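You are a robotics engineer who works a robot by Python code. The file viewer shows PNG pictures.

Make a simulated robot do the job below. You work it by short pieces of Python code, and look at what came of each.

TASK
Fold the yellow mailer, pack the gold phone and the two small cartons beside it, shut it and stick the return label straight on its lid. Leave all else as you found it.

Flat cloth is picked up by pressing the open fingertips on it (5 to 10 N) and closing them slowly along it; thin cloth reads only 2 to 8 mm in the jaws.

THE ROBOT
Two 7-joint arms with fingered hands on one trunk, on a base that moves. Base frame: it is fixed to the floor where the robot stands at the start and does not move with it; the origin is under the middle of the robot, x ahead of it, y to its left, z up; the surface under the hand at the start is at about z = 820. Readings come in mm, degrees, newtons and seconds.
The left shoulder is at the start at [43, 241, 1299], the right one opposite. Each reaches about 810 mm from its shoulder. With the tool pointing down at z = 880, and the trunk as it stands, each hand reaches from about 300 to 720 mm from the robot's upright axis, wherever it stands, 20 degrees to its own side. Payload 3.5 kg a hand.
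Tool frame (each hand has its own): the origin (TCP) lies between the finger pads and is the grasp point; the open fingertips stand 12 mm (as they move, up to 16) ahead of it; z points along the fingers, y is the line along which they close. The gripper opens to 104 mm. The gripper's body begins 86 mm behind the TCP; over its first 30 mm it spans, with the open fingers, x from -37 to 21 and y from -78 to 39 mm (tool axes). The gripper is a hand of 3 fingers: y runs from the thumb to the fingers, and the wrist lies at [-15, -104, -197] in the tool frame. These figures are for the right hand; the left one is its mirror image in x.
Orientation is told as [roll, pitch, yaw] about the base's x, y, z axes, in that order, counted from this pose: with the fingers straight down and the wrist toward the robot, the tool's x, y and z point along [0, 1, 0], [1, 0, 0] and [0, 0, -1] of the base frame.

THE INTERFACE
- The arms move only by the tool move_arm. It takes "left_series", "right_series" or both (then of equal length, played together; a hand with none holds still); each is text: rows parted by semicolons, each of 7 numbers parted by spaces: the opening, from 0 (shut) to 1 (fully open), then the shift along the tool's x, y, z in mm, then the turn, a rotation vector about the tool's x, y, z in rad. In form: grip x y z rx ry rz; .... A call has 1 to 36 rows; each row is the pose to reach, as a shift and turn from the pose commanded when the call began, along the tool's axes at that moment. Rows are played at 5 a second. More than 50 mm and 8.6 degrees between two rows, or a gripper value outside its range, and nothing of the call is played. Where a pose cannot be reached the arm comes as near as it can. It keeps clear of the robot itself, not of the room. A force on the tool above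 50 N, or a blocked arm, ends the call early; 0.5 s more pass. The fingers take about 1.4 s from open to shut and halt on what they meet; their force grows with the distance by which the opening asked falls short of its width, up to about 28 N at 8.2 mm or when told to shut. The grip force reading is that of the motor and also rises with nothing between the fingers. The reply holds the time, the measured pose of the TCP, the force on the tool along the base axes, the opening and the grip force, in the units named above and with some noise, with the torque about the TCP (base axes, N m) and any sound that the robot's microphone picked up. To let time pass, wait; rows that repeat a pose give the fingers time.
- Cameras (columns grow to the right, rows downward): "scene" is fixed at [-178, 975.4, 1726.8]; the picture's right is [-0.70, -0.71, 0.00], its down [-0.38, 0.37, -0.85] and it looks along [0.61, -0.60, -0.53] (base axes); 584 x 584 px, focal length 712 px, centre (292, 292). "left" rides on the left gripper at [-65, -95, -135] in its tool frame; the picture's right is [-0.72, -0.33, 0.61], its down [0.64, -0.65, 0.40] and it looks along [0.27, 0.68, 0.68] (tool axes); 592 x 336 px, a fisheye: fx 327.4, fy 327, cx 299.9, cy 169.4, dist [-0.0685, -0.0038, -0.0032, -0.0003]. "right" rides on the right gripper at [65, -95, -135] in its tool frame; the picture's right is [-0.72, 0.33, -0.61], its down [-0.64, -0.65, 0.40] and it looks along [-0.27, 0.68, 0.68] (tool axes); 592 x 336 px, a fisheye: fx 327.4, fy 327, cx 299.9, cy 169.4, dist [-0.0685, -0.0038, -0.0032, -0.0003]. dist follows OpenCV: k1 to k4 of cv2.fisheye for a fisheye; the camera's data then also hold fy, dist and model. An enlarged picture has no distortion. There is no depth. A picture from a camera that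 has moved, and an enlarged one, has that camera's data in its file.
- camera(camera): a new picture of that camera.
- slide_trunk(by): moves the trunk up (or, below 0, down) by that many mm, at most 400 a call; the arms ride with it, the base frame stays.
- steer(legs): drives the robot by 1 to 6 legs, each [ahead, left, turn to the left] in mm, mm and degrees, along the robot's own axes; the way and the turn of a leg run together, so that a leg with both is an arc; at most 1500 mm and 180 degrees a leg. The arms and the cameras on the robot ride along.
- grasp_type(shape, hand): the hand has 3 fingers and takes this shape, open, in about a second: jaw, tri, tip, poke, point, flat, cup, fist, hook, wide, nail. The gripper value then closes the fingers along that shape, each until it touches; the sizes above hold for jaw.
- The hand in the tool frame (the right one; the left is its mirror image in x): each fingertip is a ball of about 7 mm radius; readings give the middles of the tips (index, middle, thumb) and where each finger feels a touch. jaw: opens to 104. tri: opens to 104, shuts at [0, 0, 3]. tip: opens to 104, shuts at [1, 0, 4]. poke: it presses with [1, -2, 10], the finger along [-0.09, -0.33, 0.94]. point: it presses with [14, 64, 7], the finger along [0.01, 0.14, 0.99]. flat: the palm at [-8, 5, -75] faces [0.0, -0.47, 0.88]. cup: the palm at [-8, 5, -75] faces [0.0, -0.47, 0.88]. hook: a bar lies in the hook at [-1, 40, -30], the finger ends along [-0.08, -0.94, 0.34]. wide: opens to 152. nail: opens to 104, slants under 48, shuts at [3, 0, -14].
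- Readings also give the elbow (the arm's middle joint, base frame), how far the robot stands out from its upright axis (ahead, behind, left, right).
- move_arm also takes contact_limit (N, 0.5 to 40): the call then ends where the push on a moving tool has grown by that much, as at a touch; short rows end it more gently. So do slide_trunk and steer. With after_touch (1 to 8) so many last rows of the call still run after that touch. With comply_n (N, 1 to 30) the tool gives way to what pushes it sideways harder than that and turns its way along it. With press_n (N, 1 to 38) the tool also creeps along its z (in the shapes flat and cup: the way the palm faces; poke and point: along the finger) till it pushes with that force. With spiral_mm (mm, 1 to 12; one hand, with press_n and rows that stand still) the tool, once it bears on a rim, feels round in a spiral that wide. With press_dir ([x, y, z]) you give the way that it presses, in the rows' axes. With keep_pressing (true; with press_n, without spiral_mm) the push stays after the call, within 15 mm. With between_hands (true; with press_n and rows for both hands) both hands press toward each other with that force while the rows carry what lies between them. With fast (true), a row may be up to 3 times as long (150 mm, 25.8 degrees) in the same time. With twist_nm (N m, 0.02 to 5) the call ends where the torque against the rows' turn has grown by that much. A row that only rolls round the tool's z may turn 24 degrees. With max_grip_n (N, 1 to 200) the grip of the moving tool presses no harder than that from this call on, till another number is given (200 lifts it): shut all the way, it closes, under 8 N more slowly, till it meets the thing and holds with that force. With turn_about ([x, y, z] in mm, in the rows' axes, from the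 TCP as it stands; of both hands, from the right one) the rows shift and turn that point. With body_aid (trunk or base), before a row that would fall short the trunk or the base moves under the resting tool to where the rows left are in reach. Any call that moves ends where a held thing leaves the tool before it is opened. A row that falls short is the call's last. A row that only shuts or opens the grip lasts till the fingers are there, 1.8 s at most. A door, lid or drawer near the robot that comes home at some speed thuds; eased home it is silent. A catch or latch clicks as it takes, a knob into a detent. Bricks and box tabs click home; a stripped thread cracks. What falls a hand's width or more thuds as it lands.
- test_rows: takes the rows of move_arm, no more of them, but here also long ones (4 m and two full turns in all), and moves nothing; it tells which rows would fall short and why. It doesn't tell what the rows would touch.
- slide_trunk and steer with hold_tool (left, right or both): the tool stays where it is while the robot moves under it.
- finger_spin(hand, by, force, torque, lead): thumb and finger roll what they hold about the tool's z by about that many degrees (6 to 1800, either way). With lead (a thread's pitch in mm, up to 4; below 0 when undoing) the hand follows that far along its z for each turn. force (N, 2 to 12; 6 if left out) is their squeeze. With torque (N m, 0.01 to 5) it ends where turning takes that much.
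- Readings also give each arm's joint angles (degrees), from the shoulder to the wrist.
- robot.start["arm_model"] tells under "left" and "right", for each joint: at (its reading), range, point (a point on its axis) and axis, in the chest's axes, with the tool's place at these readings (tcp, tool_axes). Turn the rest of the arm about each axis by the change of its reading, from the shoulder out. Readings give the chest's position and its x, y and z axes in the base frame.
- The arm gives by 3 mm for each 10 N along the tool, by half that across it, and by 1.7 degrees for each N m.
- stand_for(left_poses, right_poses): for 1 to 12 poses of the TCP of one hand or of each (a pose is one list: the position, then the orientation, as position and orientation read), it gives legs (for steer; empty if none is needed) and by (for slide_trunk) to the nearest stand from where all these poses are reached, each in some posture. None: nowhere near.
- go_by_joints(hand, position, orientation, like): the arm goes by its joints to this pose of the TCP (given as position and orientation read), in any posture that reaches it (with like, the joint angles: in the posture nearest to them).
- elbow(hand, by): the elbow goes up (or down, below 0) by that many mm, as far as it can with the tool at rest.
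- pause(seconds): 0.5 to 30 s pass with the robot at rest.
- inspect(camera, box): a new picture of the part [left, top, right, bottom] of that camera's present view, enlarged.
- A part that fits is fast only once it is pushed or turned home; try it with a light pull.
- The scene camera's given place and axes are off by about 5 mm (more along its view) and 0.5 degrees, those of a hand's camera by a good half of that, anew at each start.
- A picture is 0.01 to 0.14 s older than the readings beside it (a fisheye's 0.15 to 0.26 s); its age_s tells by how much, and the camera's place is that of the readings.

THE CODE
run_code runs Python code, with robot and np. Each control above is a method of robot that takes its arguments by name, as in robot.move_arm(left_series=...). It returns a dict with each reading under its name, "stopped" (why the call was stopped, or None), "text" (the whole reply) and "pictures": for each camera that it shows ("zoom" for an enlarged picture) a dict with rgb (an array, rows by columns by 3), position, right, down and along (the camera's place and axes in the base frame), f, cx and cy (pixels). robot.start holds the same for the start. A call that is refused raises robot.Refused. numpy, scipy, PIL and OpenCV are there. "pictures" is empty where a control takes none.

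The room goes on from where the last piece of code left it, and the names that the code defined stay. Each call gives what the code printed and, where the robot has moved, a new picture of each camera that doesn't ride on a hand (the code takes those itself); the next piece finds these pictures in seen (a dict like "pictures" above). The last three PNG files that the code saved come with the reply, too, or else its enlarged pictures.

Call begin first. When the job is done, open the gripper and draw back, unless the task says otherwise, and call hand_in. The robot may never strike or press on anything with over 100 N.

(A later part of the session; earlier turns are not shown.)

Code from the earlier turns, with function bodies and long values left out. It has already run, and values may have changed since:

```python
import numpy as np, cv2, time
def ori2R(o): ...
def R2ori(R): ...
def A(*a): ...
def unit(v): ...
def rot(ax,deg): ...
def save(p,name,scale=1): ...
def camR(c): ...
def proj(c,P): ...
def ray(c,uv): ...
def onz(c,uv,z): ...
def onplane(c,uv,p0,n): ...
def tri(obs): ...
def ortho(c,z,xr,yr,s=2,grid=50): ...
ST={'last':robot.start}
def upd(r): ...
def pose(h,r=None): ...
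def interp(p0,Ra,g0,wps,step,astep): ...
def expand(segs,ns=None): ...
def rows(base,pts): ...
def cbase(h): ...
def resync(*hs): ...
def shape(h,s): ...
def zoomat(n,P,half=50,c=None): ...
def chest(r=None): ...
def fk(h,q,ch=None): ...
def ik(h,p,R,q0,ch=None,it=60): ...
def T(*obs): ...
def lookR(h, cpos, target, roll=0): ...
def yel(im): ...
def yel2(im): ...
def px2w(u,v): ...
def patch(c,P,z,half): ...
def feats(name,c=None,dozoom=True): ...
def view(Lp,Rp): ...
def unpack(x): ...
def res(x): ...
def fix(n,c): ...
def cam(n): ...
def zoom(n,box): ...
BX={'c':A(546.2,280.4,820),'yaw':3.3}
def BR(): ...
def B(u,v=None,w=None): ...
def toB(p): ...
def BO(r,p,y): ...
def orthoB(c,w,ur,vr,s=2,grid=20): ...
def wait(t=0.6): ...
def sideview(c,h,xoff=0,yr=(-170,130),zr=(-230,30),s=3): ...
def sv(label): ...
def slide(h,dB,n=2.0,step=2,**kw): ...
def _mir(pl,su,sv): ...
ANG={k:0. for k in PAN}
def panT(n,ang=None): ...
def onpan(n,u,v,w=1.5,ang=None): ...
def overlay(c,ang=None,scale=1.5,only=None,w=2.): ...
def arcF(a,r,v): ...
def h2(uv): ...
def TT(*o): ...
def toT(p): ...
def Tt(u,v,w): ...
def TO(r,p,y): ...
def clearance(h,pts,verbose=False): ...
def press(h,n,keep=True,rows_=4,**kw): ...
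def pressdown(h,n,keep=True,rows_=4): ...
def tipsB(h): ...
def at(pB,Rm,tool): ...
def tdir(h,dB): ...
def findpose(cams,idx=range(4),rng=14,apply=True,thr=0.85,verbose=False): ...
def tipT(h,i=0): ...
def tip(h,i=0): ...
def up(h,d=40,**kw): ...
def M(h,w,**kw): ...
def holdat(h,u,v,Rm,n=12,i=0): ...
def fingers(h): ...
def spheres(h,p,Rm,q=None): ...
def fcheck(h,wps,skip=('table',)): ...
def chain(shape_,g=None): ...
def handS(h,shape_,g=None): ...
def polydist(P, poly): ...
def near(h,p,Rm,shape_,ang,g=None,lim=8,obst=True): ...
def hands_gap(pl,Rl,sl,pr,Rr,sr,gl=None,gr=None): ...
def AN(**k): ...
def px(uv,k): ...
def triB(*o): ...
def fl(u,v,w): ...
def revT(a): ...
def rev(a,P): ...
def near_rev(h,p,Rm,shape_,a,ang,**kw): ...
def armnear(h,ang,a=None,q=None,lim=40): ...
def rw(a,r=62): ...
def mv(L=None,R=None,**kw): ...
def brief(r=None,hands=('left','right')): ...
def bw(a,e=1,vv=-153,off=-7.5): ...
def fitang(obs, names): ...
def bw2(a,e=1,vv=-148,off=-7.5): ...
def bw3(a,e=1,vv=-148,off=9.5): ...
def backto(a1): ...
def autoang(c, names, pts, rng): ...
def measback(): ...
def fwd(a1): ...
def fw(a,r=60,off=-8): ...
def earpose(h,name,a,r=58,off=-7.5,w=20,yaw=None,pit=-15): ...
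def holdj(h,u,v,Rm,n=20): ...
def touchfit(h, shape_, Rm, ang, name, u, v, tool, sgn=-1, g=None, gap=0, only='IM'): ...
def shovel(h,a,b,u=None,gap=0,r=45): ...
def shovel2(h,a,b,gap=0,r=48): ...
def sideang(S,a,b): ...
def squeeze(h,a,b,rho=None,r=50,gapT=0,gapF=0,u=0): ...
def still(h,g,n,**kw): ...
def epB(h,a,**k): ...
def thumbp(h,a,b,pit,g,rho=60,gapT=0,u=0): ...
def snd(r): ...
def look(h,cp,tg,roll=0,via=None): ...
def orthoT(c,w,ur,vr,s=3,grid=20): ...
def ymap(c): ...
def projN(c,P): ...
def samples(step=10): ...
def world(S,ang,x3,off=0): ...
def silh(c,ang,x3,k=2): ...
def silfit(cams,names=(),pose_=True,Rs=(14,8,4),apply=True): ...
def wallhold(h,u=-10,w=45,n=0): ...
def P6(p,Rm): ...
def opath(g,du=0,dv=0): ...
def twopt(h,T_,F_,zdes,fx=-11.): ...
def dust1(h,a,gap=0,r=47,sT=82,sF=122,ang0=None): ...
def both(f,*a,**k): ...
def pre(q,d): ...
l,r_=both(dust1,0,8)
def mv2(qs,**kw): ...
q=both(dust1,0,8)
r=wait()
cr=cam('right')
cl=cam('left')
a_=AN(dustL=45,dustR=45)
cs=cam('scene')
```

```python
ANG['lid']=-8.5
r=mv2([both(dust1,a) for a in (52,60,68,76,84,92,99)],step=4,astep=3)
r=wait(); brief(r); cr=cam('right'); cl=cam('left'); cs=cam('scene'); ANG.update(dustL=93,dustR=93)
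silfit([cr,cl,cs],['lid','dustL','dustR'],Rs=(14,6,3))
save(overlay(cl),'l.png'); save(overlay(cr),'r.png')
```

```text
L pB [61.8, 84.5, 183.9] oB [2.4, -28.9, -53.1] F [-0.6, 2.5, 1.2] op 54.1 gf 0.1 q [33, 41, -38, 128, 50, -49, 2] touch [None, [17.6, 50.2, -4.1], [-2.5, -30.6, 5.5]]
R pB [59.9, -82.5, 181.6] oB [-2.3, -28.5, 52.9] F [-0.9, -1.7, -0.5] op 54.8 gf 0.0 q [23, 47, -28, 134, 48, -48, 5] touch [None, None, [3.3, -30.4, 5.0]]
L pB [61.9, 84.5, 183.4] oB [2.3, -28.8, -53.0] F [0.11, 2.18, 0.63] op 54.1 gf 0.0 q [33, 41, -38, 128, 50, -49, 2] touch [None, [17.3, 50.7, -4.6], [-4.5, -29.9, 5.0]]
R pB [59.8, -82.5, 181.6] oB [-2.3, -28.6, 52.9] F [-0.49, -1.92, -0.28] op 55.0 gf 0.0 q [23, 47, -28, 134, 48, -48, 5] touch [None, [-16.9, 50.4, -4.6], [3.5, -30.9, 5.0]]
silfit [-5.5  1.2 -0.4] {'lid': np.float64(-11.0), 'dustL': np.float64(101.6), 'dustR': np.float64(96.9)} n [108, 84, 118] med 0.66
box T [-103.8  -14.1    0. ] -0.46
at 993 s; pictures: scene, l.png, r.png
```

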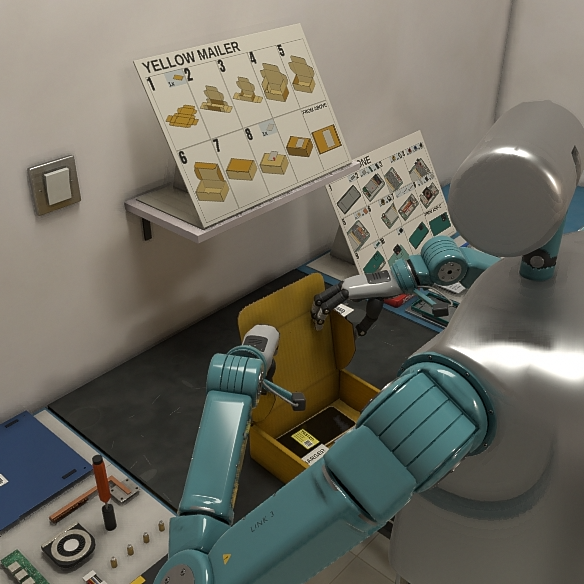

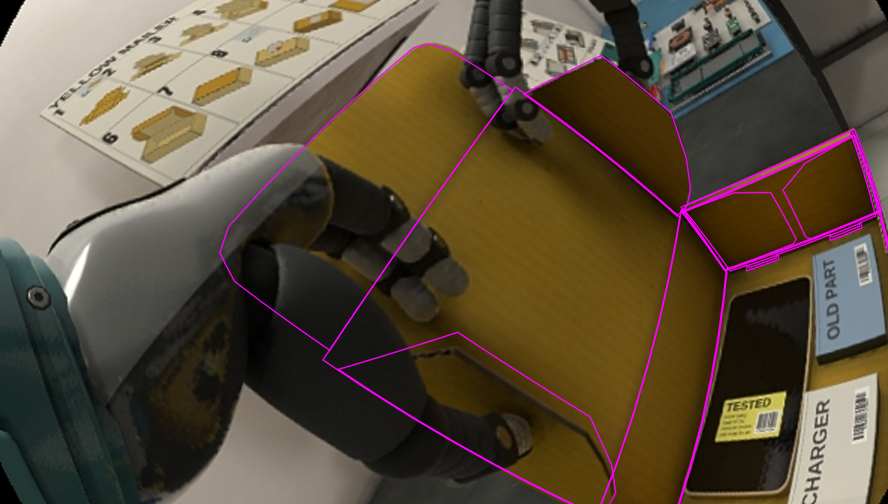

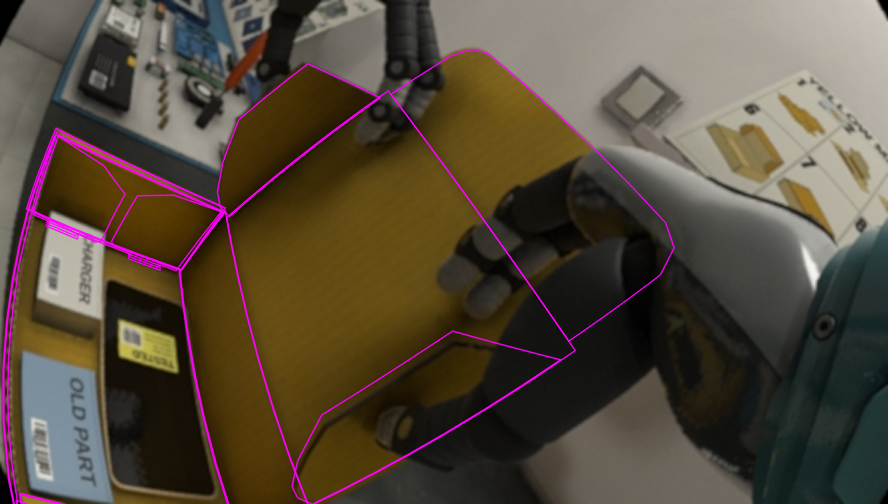

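```python
q=both(dust1,48,5)
r=mv2([both(dust1,a,2) for a in (88,75,62)]+[q,(pre(q[0],85),pre(q[1],85))],step=8,astep=4)
r=wait(); cr=cam('right'); cl=cam('left'); cs=cam('scene'); ANG.update(dustL=60,dustR=60,lid=-5)
silfit([cr,cl,cs],['lid','dustL','dustR'],Rs=(20,12,6,3))
save(overlay(cl),'l.png'); save(overlay(cr),'r.png')
```

```text
L pB [55.5, 157.3, 253.4] oB [7.1, -30.3, -80.6] F [0.4, 0.1, 0.7] op 55.8 gf 0.1 q [44, 54, -31, 114, 110, -58, -48] touch None
R pB [53.6, -159.3, 250.9] oB [-7.2, -30.4, 80.8] F [0.9, 0.0, -0.2] op 55.4 gf 0.0 q [30, 65, -20, 122, 114, -50, -48] touch None
silfit [ 3.9 -0.8 -0.7] {'lid': np.float64(-5.7), 'dustL': np.float64(72.1), 'dustR': np.float64(64.4)} n [194, 165, 152] med 0.91
box T [-100.   -15.2    0. ] -1.16
at 998 s; pictures: scene, l.png, r.png
```

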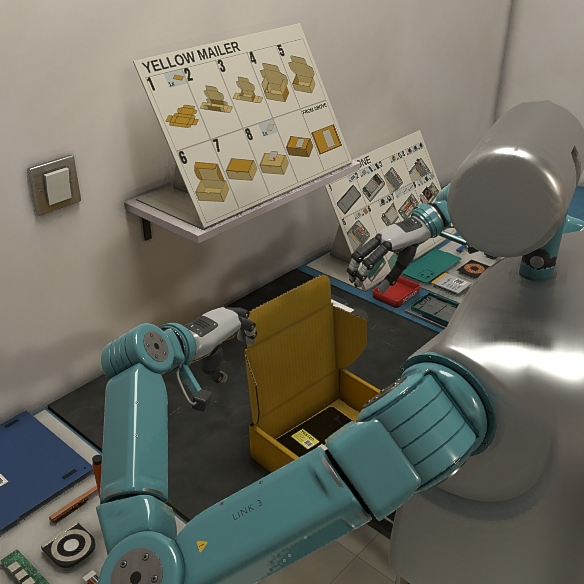

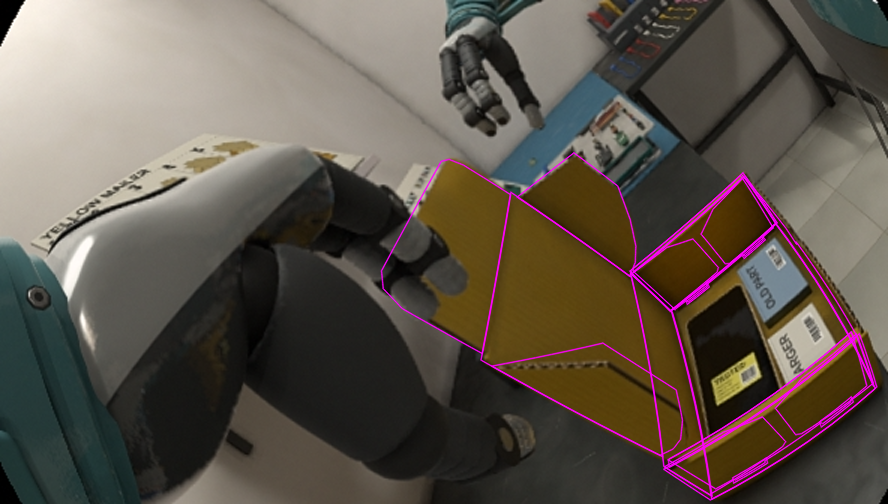

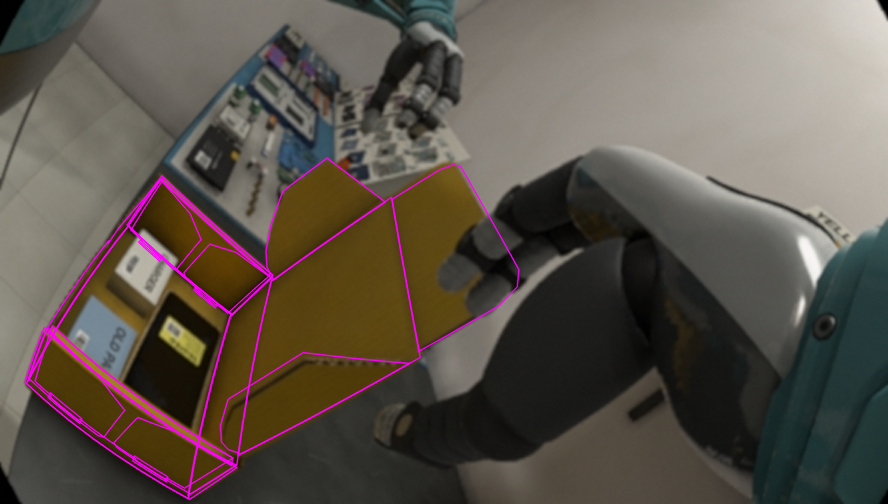

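```python
ANG.update(dustL=61,dustR=61)
mv(L=(B(-10,200,250),BO(0,-15,-80),0.1),R=(B(-10,-200,250),BO(0,-15,80),0.1))
r=upd(robot.steer(legs=[[-75,0,0]])); resync(); print(r['robot x, y, heading'])
Rl,Rr=TO(0,0,-85),TO(0,0,85)
u0=-100-76-21-18
mv(L=[(Tt(u0,-15+110,150),Rl,0.1),(Tt(u0,-15+85,42),Rl,0.1)],R=[(Tt(u0,-15-110,150),Rr,0.1),(Tt(u0,-15-85,42),Rr,0.1)],step=16)
u1=-62-76-20
r=mv(L=[(Tt(u1,-15+85,42),Rl)],R=[(Tt(u1,-15-85,42),Rr)],step=4,contact_limit=5)
mv(L=[(Tt(u1-20,-15+85,45),Rl),(Tt(u1-10,-15+150,130),Rl),(Tt(-100,215,200),TO(0,0,-62))],R=[(Tt(u1-20,-15-85,45),Rr),(Tt(u1-10,-15-150,130),Rr),(Tt(-100,-235,200),TO(0,0,55))],step=18)
BX['c']=Tt(-62,-15,0); BX['yaw']=3.3
wait(); cr=cam('right'); cl=cam('left'); cs=cam('scene')
silfit([cr,cl,cs],['lid'],Rs=(12,6,3))
save(overlay(cl),'l.png'); save(overlay(cr),'r.png')
```

```text
L pB [-10.5, 200.7, 250.6] oB [0.1, -14.7, -79.9] F [0.0, 0.3, 1.1] op 15.5 gf 2.0 q [50, 62, -32, 121, 110, -70, -37] touch None
R pB [-10.5, -200.1, 249.5] oB [-0.1, -15.0, 80.0] F [-0.3, 0.3, 0.6] op 15.8 gf 2.4 q [29, 80, -17, 130, 117, -58, -39] touch None
[-10.3, 254.5, 3.2]
L pB [-121.3, 76.4, 41.7] oB [-0.0, -0.2, -80.3] F [-0.3, -0.1, 1.2] op 8.1 gf 0.1 q [41, 40, -61, 120, 62, -64, -20] touch None
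R pB [-109.4, -92.6, 41.5] oB [0.0, -0.5, 89.5] F [0.3, 0.3, -0.1] op 10.9 gf 0.0 q [34, 46, -52, 122, 67, -65, -29] touch None
L pB [-67.1, 80.5, 43.1] oB [-0.0, -0.2, -80.3] F [-0.9, 0.5, -0.7] op 8.6 gf 0.0 q [46, 36, -60, 108, 69, -64, -28] touch [None, [19.0, 41.9, -30.8], None]
R pB [-51.2, -87.9, 42.0] oB [0.0, -0.5, 89.5] F [-0.1, -0.1, 0.2] op 10.8 gf 0.1 q [41, 40, -52, 109, 73, -67, -36] touch None
L pB [-19.2, 231.0, 200.5] oB [-0.1, -0.1, -57.3] F [0.2, -0.2, 0.1] op 8.6 gf 0.2 q [57, 57, -43, 114, 85, -74, -15] touch None
R pB [15.0, -219.7, 202.0] oB [-0.2, -0.2, 59.5] F [0.0, 0.5, -0.3] op 10.8 gf 0.1 q [51, 60, -35, 115, 84, -75, -13] touch None
silfit [-0.5  2.7  0.7] {'lid': np.float64(-5.1)} n [160, 164, 224] med 0.64
box T [-62.5 -12.3   0. ] 3.97
at 1012 s; pictures: scene, l.png, r.png
```

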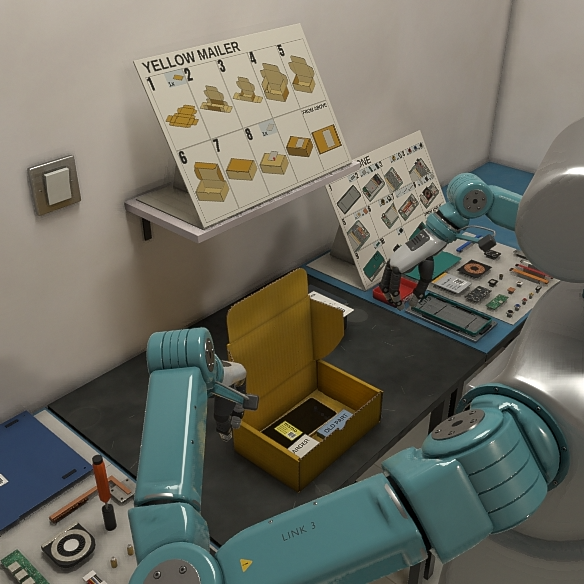

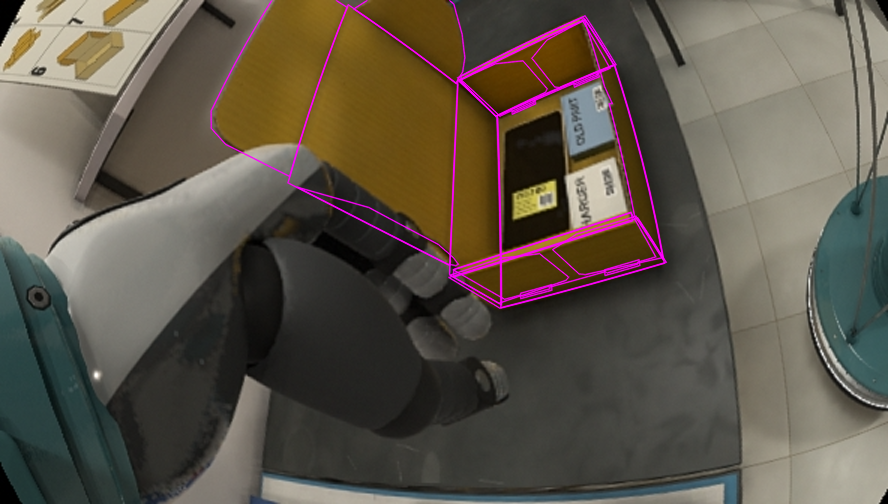

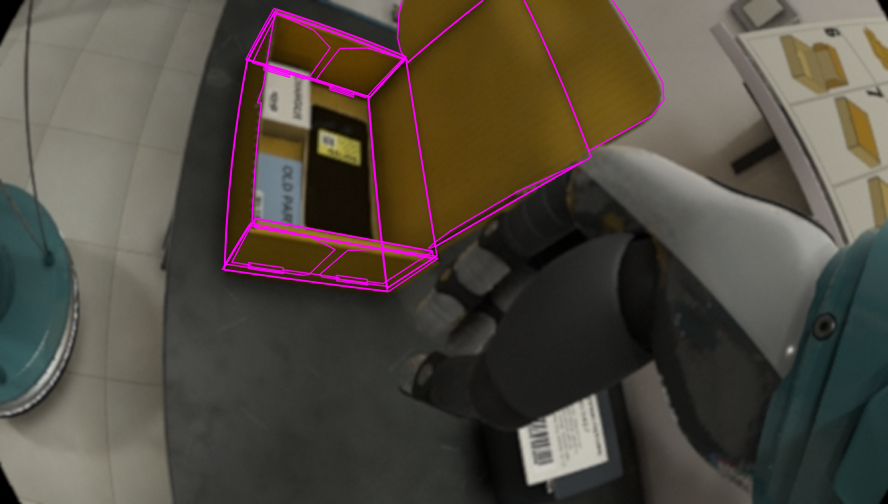

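```python
def tuckp(a,phi,lag,r0=40,v=-10,down=0,g=0.,yaw=0):
    ang=AN(tuck=a,lid=phi+90-ANG['back']); P=onpan('tuck',290+r0,v,1,ang)+A(0,0,-down)
    Rm=BO(0,-(phi+a-lag),yaw); return at(P,Rm,(0,0,3.5)),Rm,g,ang
TK=[(0,-6,0,0),(4,-4,-12,1),(12,0,-15,1.5),(24,4,-12,1.5),(36,4,-8,1.5),(50,3,0,1),(64,0,6,1),(78,-3,12,0),(92,-6,15,0),(106,-8,17,0)]
for a,phi,lag,dn in TK:
    p,Rm,g,ang=tuckp(a,phi,lag,down=dn); print(a,toB(p).round(0),R2ori(Rm).round(0),{k:v for k,v in near('right',p,Rm,'jaw',ang,g=0,lim=15).items() if 'tuck' not in k})
p,Rm,g,ang=tuckp(0,-6,0)
mv(R=[(B(-40,-150,320),BO(0,0,25),.35),(p+A(0,0,60),Rm,.35),(p,Rm,.35)]+[tuckp(a,phi,lag,down=dn)[:3] for a,phi,lag,dn in TK],test=True)
```

```text
0 [ 96. -10. 260.] [0. 6. 4.] {}
4 [ 86. -10. 260.] [  0. -12.   4.] {}
12 [ 66. -10. 258.] [ -0. -27.   4.] {}
24 [ 45. -10. 254.] [  0. -40.   4.] {}
36 [ 38. -10. 249.] [ -0. -48.   4.] {}
50 [ 34. -10. 243.] [  0. -53.   4.] {}
64 [ 37. -10. 236.] [  0. -58.   4.] {}
78 [ 42. -10. 230.] [  0. -63.   4.] {}
92 [ 48. -10. 221.] [ -0. -71.   4.] {}
106 [ 53. -10. 212.] [ -0. -81.   4.] {}
  [chk] right {} reach 502 ikerr 0.1 [  64.   18. -105.   96.  -62.  -97.  107.]
every row is in reach
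right fingertips at the last pose, as now bent (base frame): [[544.0, 264.0, 1043.0], [545.0, 247.0, 1043.0], [539.0, 258.0, 1018.0]]
at 1012 s; pictures: scene
```

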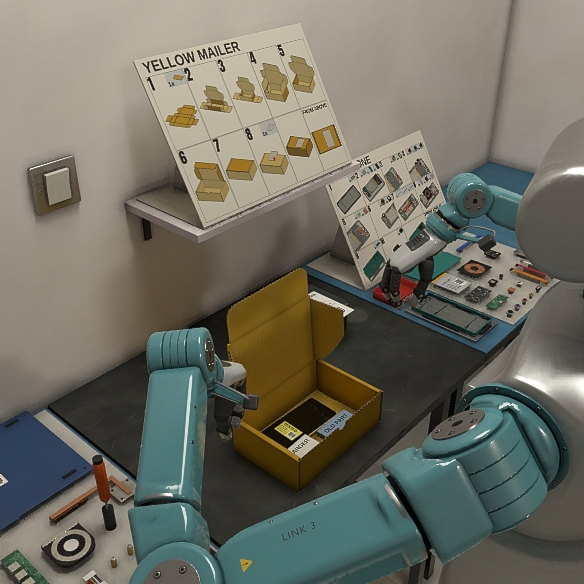

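```python
tk=lambda a,phi,lag,dn=0,g=0.: tuckp(a,phi,lag,v=-25,down=dn,g=g)
p,Rm,g,ang=tk(0,-6,3)
mv(R=[(B(-20,-170,320),BO(0,0,30),.35),(p+A(0,0,55),Rm,.35)],step=18)
r=mv(R=[(p,Rm,.35)],step=6,contact_limit=2.5)
wait(); cr=cam('right'); cl=cam('left'); save(overlay(cl),'l.png'); save(overlay(cr),'r.png'); print(tipsB('right'),toB(A(*ST['last']['right_elbow'])))
mv(R=[tk(*t)[:3] for t in TK],test=True)
```

```text
R pB [94.3, -26.2, 314.6] oB [-0.1, 9.0, -0.5] F [-0.2, 0.0, 0.6] op 35.2 gf 0.1 q [94, 9, -62, 71, 54, -99, 51] touch None
R pB [96.0, -26.0, 259.5] oB [0.0, 8.8, -0.3] F [-0.7, 0.0, 0.1] op 35.2 gf 0.1 q [88, 11, -64, 75, 51, -95, 53] touch None
[[120.5 -20.2 252. ]
 [120.2 -37.7 252.6]
 [ 69.6 -25.8 261.7]] [-136.91956119 -248.46570484  378.4       ]
  [chk] right {} reach 487 ikerr 0.1 [  65.   20. -107.   97.  -62.  -98.  109.]
every row is in reach
right fingertips at the last pose, as now bent (base frame): [[547.0, 249.0, 1056.0], [548.0, 232.0, 1056.0], [538.0, 243.0, 1006.0]]
at 1020 s; pictures: scene, l.png, r.png
```

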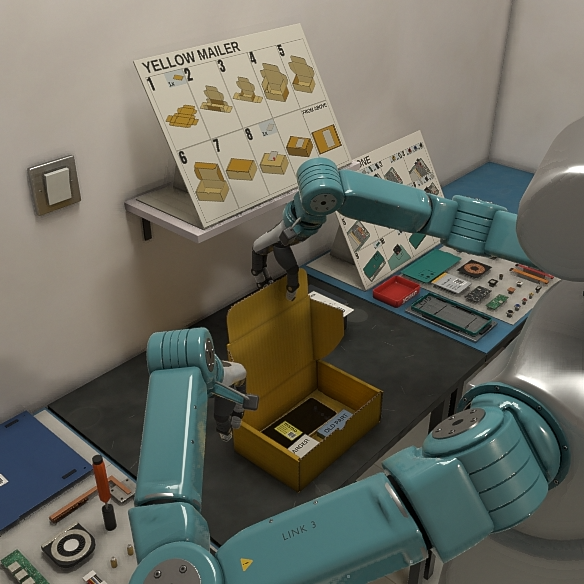

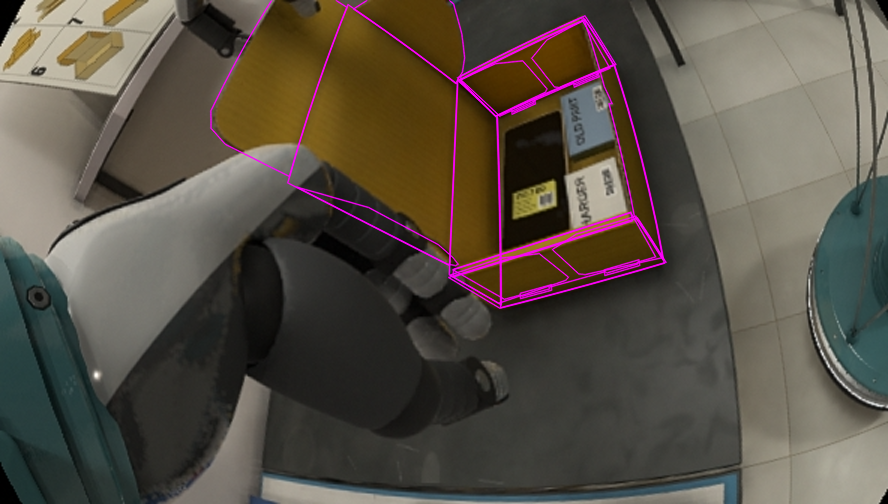

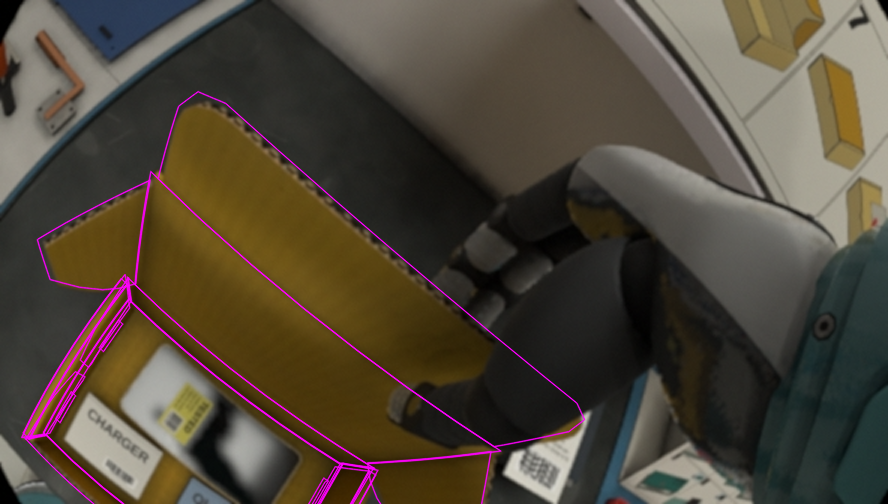

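```python
still('right',0,5,max_grip_n=24)
for t in TK[1:6]:
    r=mv(R=[tk(*t)[:3]],step=4,astep=3)
r=wait(); cr=cam('right'); cl=cam('left'); cs=cam('scene'); ang=tk(*TK[5])[3]
save(overlay(cl,ang),'l.png'); save(overlay(cr,ang),'r.png'); save(overlay(cs,ang,2)[400:1068,300:1000],'s.png')
```

```text
R pB [96.3, -25.9, 259.4] oB [0.0, 8.8, -0.3] F [0.14, -0.04, 0.1] op 0.0 gf 23.8 q [88, 11, -64, 75, 51, -95, 53] touch [[6.6, -0.4, 4.0], [-12.2, -0.1, 3.9], [-0.2, -2.6, 2.6]]
R pB [86.3, -24.1, 259.7] oB [-0.1, -11.8, -0.2] F [0.5, -0.2, -0.5] op 0.0 gf 23.8 q [84, 19, -70, 99, 33, -91, 68] touch [[6.1, 0.4, 3.5], [-12.0, -0.1, 3.5], [0.9, -3.6, 2.6]]
R pB [66.7, -24.0, 259.8] oB [-0.0, -26.6, 0.2] F [0.4, -1.2, 0.1] op 0.0 gf 23.5 q [81, 23, -77, 114, 16, -92, 78] touch [[6.3, 0.8, 2.9], [-12.3, 0.9, 2.4], [0.4, -3.0, 2.9]]
R pB [44.8, -27.0, 255.9] oB [0.3, -39.6, 0.0] F [-0.5, 0.8, 1.8] op 0.0 gf 24.2 q [76, 25, -84, 122, -4, -96, 84] touch [[6.2, 1.1, 2.3], [-11.4, 0.4, 3.2], [-1.3, -2.1, 3.1]]
R pB [37.0, -25.7, 253.5] oB [0.2, -47.9, -0.2] F [-1.2, -0.5, 5.6] op 0.0 gf 24.3 q [75, 25, -90, 123, -16, -97, 88] touch [[5.8, 1.6, 2.2], [-11.6, 0.6, 2.4], [-0.8, -2.9, 2.8]]
!! off right 7.6 mm 0.4 deg
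R pB [31.0, -24.2, 249.8] oB [0.6, -53.2, -0.4] F [-2.6, -2.7, 12.1] op 0.0 gf 24.1 q [73, 25, -94, 123, -25, -98, 90] touch [[5.9, 1.7, 3.4], [-9.0, 0.3, 3.0], [0.0, -2.1, 2.9]]
at 1029 s; pictures: scene, l.png, r.png, s.png
```

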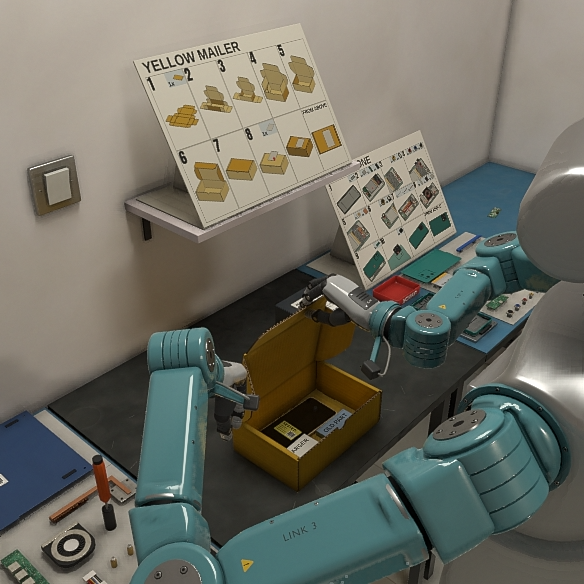

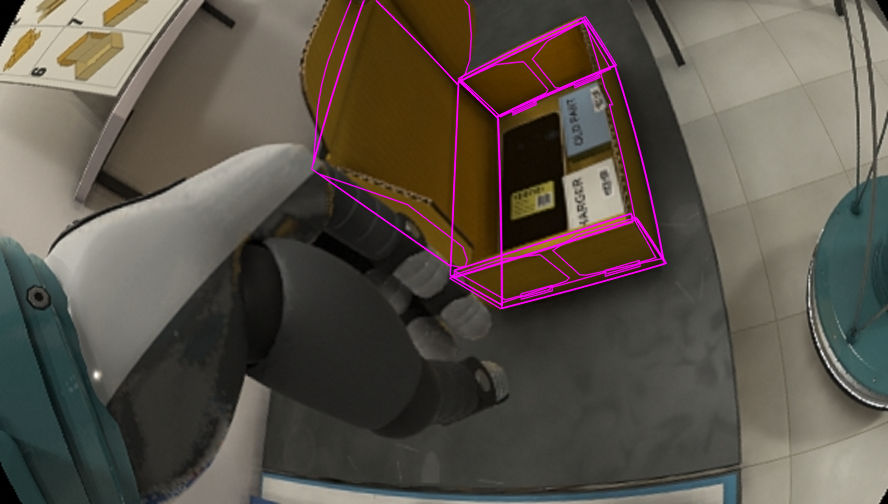

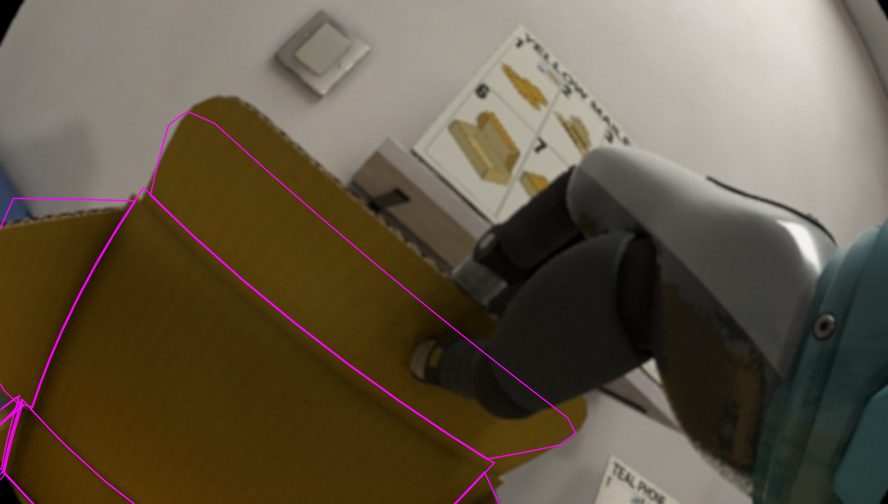

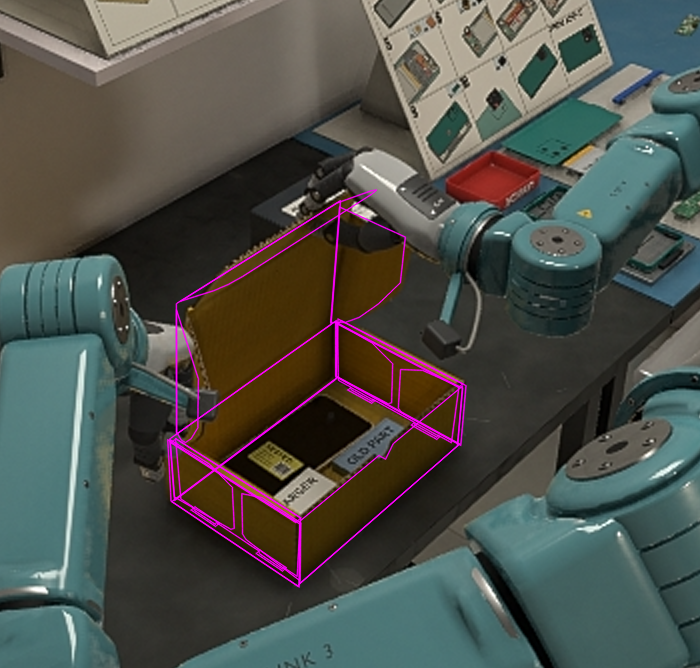

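```python
for t in [(57,2,0,1),(64,0,3,1),(71,-1,7,0),(78,-3,12,0)]:
    r=mv(R=[tk(*t)[:3]],step=3,astep=3)
    if np.linalg.norm(r['right_contact_force'])>22: break
r=wait(); brief(r,('right',)); cr=cam('right'); cl=cam('left'); cs=cam('scene'); ANG.update(tuck=65,lid=0)
silfit([cr,cl,cs],['lid','tuck'],Rs=(20,12,6,3))
save(overlay(cl),'l.png'); save(overlay(cr),'r.png'); save(overlay(cs,None,2)[400:1068,300:1000],'s.png')
```

```text
!! off right 7.1 mm 0.2 deg
R pB [32.3, -25.9, 246.1] oB [0.3, -59.1, -0.2] F [-2.1, -2.2, 11.0] op 0.0 gf 23.3 q [72, 25, -97, 121, -34, -98, 92] touch [[4.6, 1.9, 3.3], [-9.7, 1.8, 2.4], [-0.2, -0.5, 2.7]]
!! off right 7.8 mm 0.6 deg
R pB [36.0, -24.8, 243.9] oB [0.5, -61.6, -0.4] F [-2.8, -2.1, 12.6] op 0.0 gf 23.8 q [72, 24, -99, 119, -37, -98, 94] touch [[5.2, 2.5, 3.5], [-10.6, 1.8, 3.2], [0.5, -1.8, 2.8]]
!! off right 7.1 mm 0.4 deg
R pB [36.4, -25.5, 240.1] oB [0.7, -63.2, -0.6] F [-2.0, -2.3, 9.2] op 0.0 gf 24.3 q [71, 24, -100, 118, -40, -98, 96] touch [[4.8, 0.5, 3.7], [-10.1, 0.5, 4.3], [-0.1, -2.4, 2.5]]
!! off right 6.7 mm 0.3 deg
R pB [41.3, -25.3, 236.4] oB [0.6, -63.2, -0.6] F [-2.0, -2.9, 10.1] op 0.0 gf 24.0 q [71, 24, -100, 116, -40, -97, 96] touch [[3.9, 1.3, 3.3], [-10.0, 1.1, 4.1], [-0.1, -2.3, 2.1]]
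R pB [41.4, -25.3, 236.1] oB [0.6, -63.2, -0.6] F [-1.21, -3.02, 9.16] op 0.0 gf 23.8 q [71, 24, -100, 116, -40, -97, 96] touch [[5.5, 1.1, 4.7], [-10.2, 1.3, 4.4], [-0.2, -1.6, 2.3]]
silfit [ 2.3 -0.3 -0.4] {'lid': np.float64(-0.1), 'tuck': np.float64(67.5)} n [24, 146, 182] med 0.73
box T [-60.2 -12.5   0. ] 3.6
at 1033 s; pictures: scene, l.png, r.png, s.png
```

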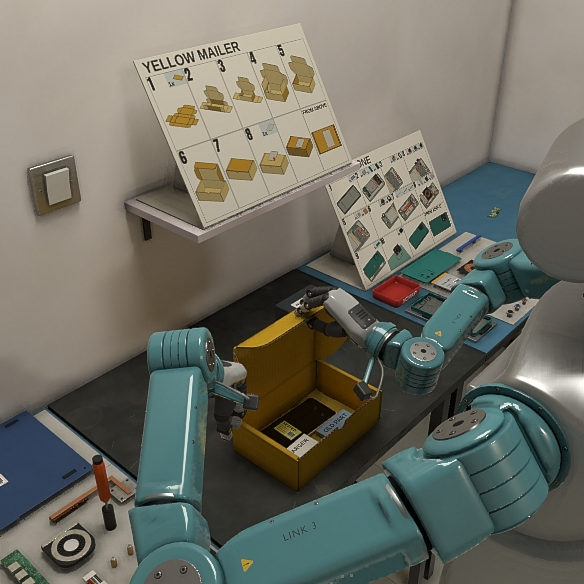

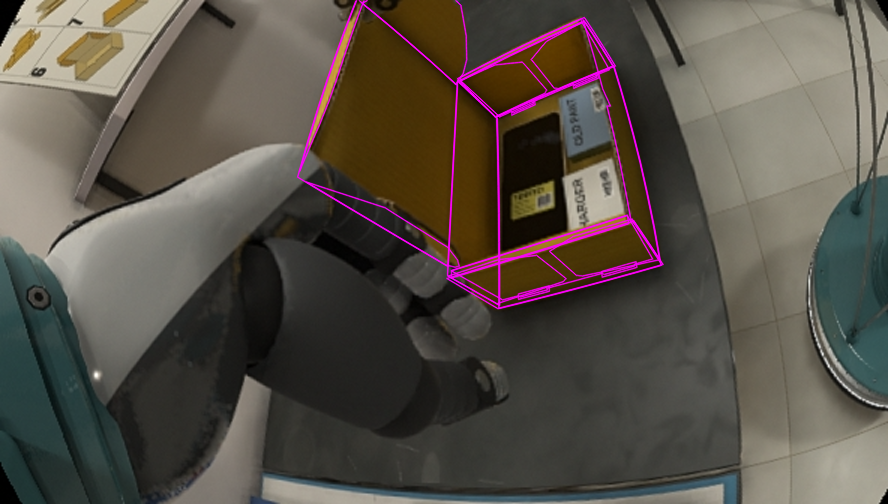

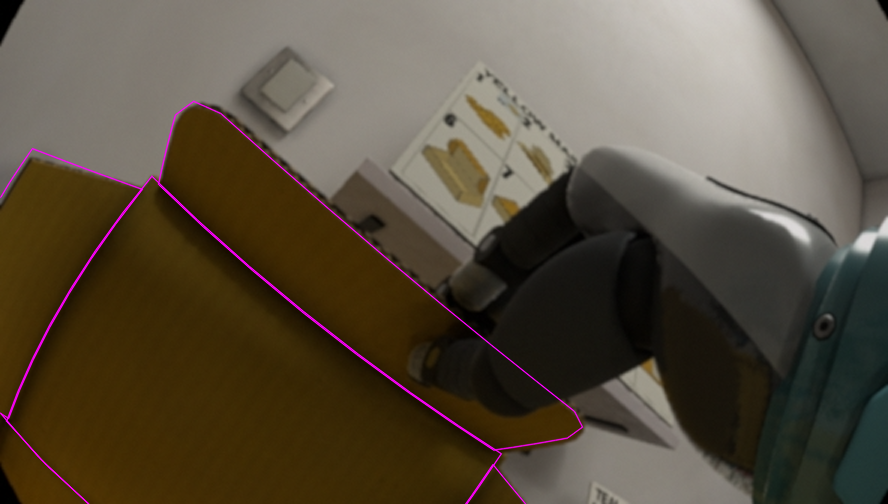

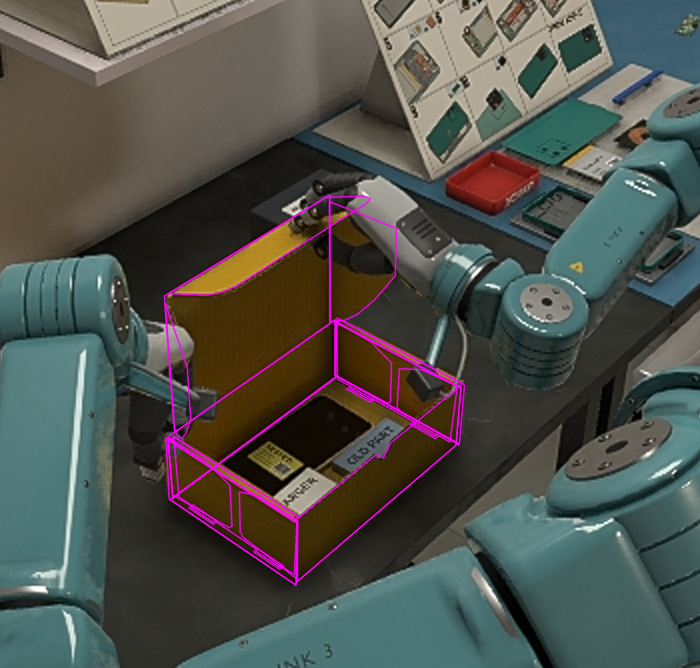

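```python
T2=[(86,-5,13,0),(94,-6,15,0),(102,-7,18,0),(112,-8,23,0)]
p,Rm,g,ang=tk(*T2[-1]); print({k:v for k,v in near('right',p,Rm,'jaw',ang,g=0,lim=25).items() if 'tuck' not in k})
for t in T2:
    r=mv(R=[tk(*t)[:3]],step=3,astep=3)
    if np.linalg.norm(r['right_contact_force'])>22: break
r=wait(); brief(r,('right',)); cr=cam('right'); cl=cam('left'); cs=cam('scene'); ANG.update(tuck=100,lid=-5)
silfit([cr,cl,cs],['lid','tuck'],Rs=(14,6,3),pose_=False)
save(overlay(cl),'l.png'); save(overlay(cr),'r.png'); save(overlay(cs,None,2)[400:1068,300:1000],'s.png')
```

```text
{}
R pB [44.9, -25.4, 230.0] oB [0.3, -68.4, -0.1] F [-0.6, -2.9, 8.9] op 0.0 gf 24.6 q [69, 23, -102, 112, -47, -96, 100] touch [[4.6, -0.5, 3.2], [-9.8, 0.9, 4.1], [0.0, -2.3, 1.9]]
!! off right 6.0 mm 0.2 deg
R pB [45.7, -25.2, 225.3] oB [0.2, -73.2, -0.1] F [-1.2, -4.1, 7.7] op 0.0 gf 23.9 q [69, 22, -105, 107, -52, -98, 103] touch [[5.4, -0.7, 4.2], [-9.8, -0.1, 4.6], [-0.3, -3.6, 2.1]]
R pB [48.8, -24.3, 218.7] oB [-0.1, -77.6, 0.3] F [-0.6, -1.5, 7.0] op 0.0 gf 24.2 q [67, 21, -107, 102, -57, -98, 106] touch [[4.1, 1.0, 3.6], [-9.7, 1.3, 4.0], [-0.7, -2.7, 1.6]]
!! off right 6.2 mm 0.6 deg
R pB [51.7, -24.6, 213.3] oB [1.2, -81.5, -1.0] F [-0.7, -1.3, 10.9] op 0.0 gf 24.2 q [66, 19, -108, 97, -62, -99, 110] touch [[5.5, 1.2, 4.9], [-9.4, 1.0, 6.0], [0.4, -2.9, 0.6]]
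R pB [51.7, -24.6, 213.2] oB [1.1, -81.8, -0.9] F [-0.48, -1.55, 10.49] op 0.0 gf 23.9 q [66, 19, -108, 97, -62, -99, 110] touch [[4.8, 1.0, 5.3], [-9.9, 0.8, 5.6], [0.3, -2.8, 0.6]]
silfit [0. 0. 0.] {'lid': np.float64(-8.4), 'tuck': np.float64(103.8)} n [28, 134, 166] med 0.66
box T [-60.2 -12.5   0. ] 3.6
at 1038 s; pictures: scene, l.png, r.png, s.png
```

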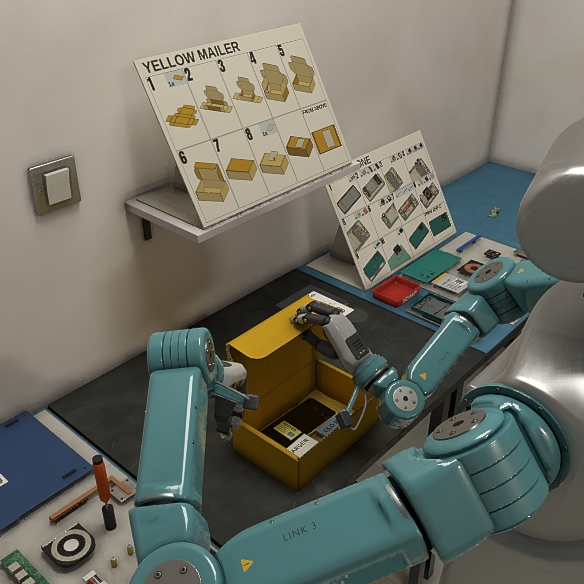

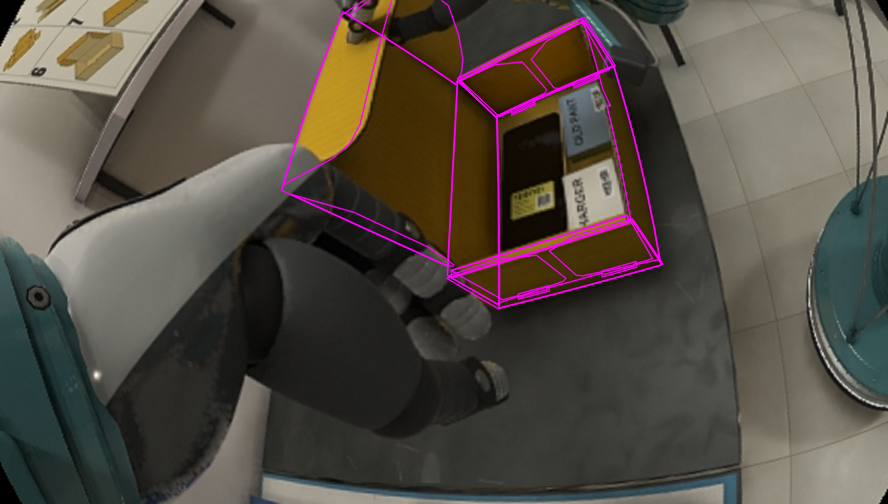

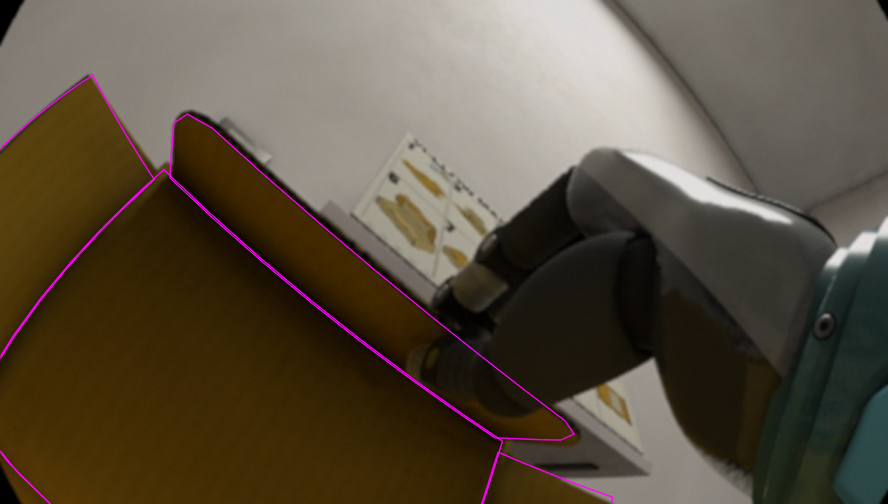

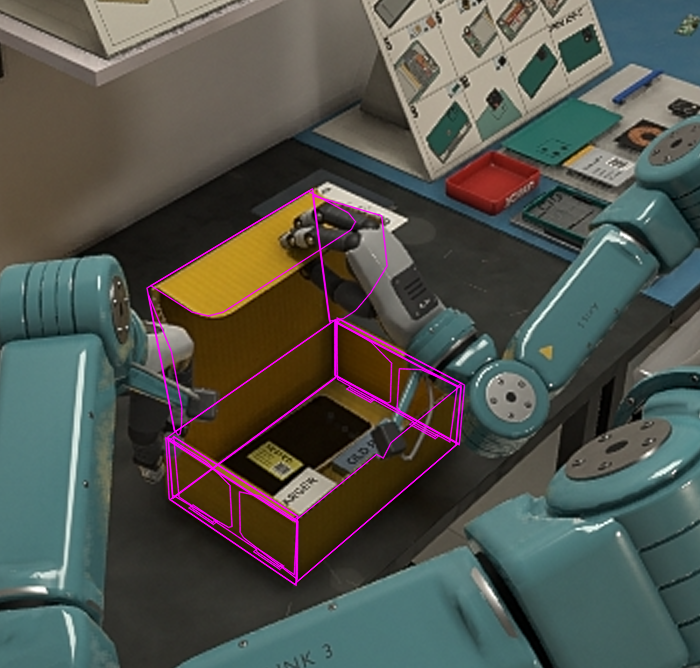

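```python
for t in [(100,-6,15,0),(88,-4,8,0),(78,-3,4,0),(70,-3,2,0)]:
    r=mv(R=[tk(*t)[:3]],step=4,astep=3)
still('right',.3,4,max_grip_n=200); p,Rm=pose('right')
mv(R=[(p-Rm[:,2]*45,Rm),(B(-30,-90,300),BO(0,-25,15)),(B(-20,-220,240),BO(0,0,60))],step=16)
wait(); cr=cam('right'); cl=cam('left'); cs=cam('scene'); ANG.update(tuck=68,lid=-2)
silfit([cr,cl,cs],['lid','tuck'],Rs=(14,6,3))
save(overlay(cl),'l.png'); save(overlay(cr),'r.png'); save(overlay(cs,None,2)[400:1068,300:1000],'s.png')
```

```text
R pB [45.1, -24.8, 218.1] oB [0.4, -79.1, -0.0] F [-0.2, 0.3, 4.2] op 0.0 gf 24.6 q [67, 21, -107, 102, -60, -98, 107] touch [[4.9, 0.0, 3.8], [-10.3, -0.9, 4.4], [-0.1, -4.5, 2.5]]
R pB [42.9, -24.5, 224.4] oB [-0.0, -75.8, 0.3] F [-1.1, 0.4, 2.6] op 0.0 gf 23.8 q [68, 22, -106, 106, -55, -98, 104] touch [[4.8, -0.1, 3.8], [-10.2, -0.5, 4.3], [-0.6, -2.9, 2.4]]
R pB [40.9, -24.8, 230.1] oB [-0.3, -70.8, 0.6] F [0.0, -0.1, 1.2] op 0.0 gf 23.7 q [69, 23, -104, 111, -50, -97, 100] touch [[4.8, -0.1, 4.7], [-11.0, -0.6, 3.4], [-0.3, -3.2, 2.2]]
R pB [43.6, -24.8, 235.5] oB [0.1, -64.7, -0.0] F [0.2, -0.7, 0.4] op 0.0 gf 23.7 q [70, 24, -100, 115, -42, -96, 97] touch [[3.6, 0.1, 3.9], [-11.0, -0.2, 3.7], [-0.7, -3.0, 2.2]]
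R pB [43.4, -24.8, 235.4] oB [0.4, -64.8, -0.3] F [-0.03, 0.02, 0.15] op 31.1 gf 0.0 q [70, 24, -100, 114, -42, -96, 97] touch None
R pB [-19.6, -221.0, 241.1] oB [-0.2, 0.0, 60.5] F [0.6, -0.6, -0.4] op 31.1 gf 0.1 q [85, 64, -70, 107, 100, -66, -21] touch None
silfit [0.4 0.1 0.5] {'lid': np.float64(-2.6), 'tuck': np.float64(69.7)} n [192, 150, 223] med 0.64
box T [-59.8 -12.4   0. ] 4.06
at 1048 s; pictures: scene, l.png, r.png, s.png
```

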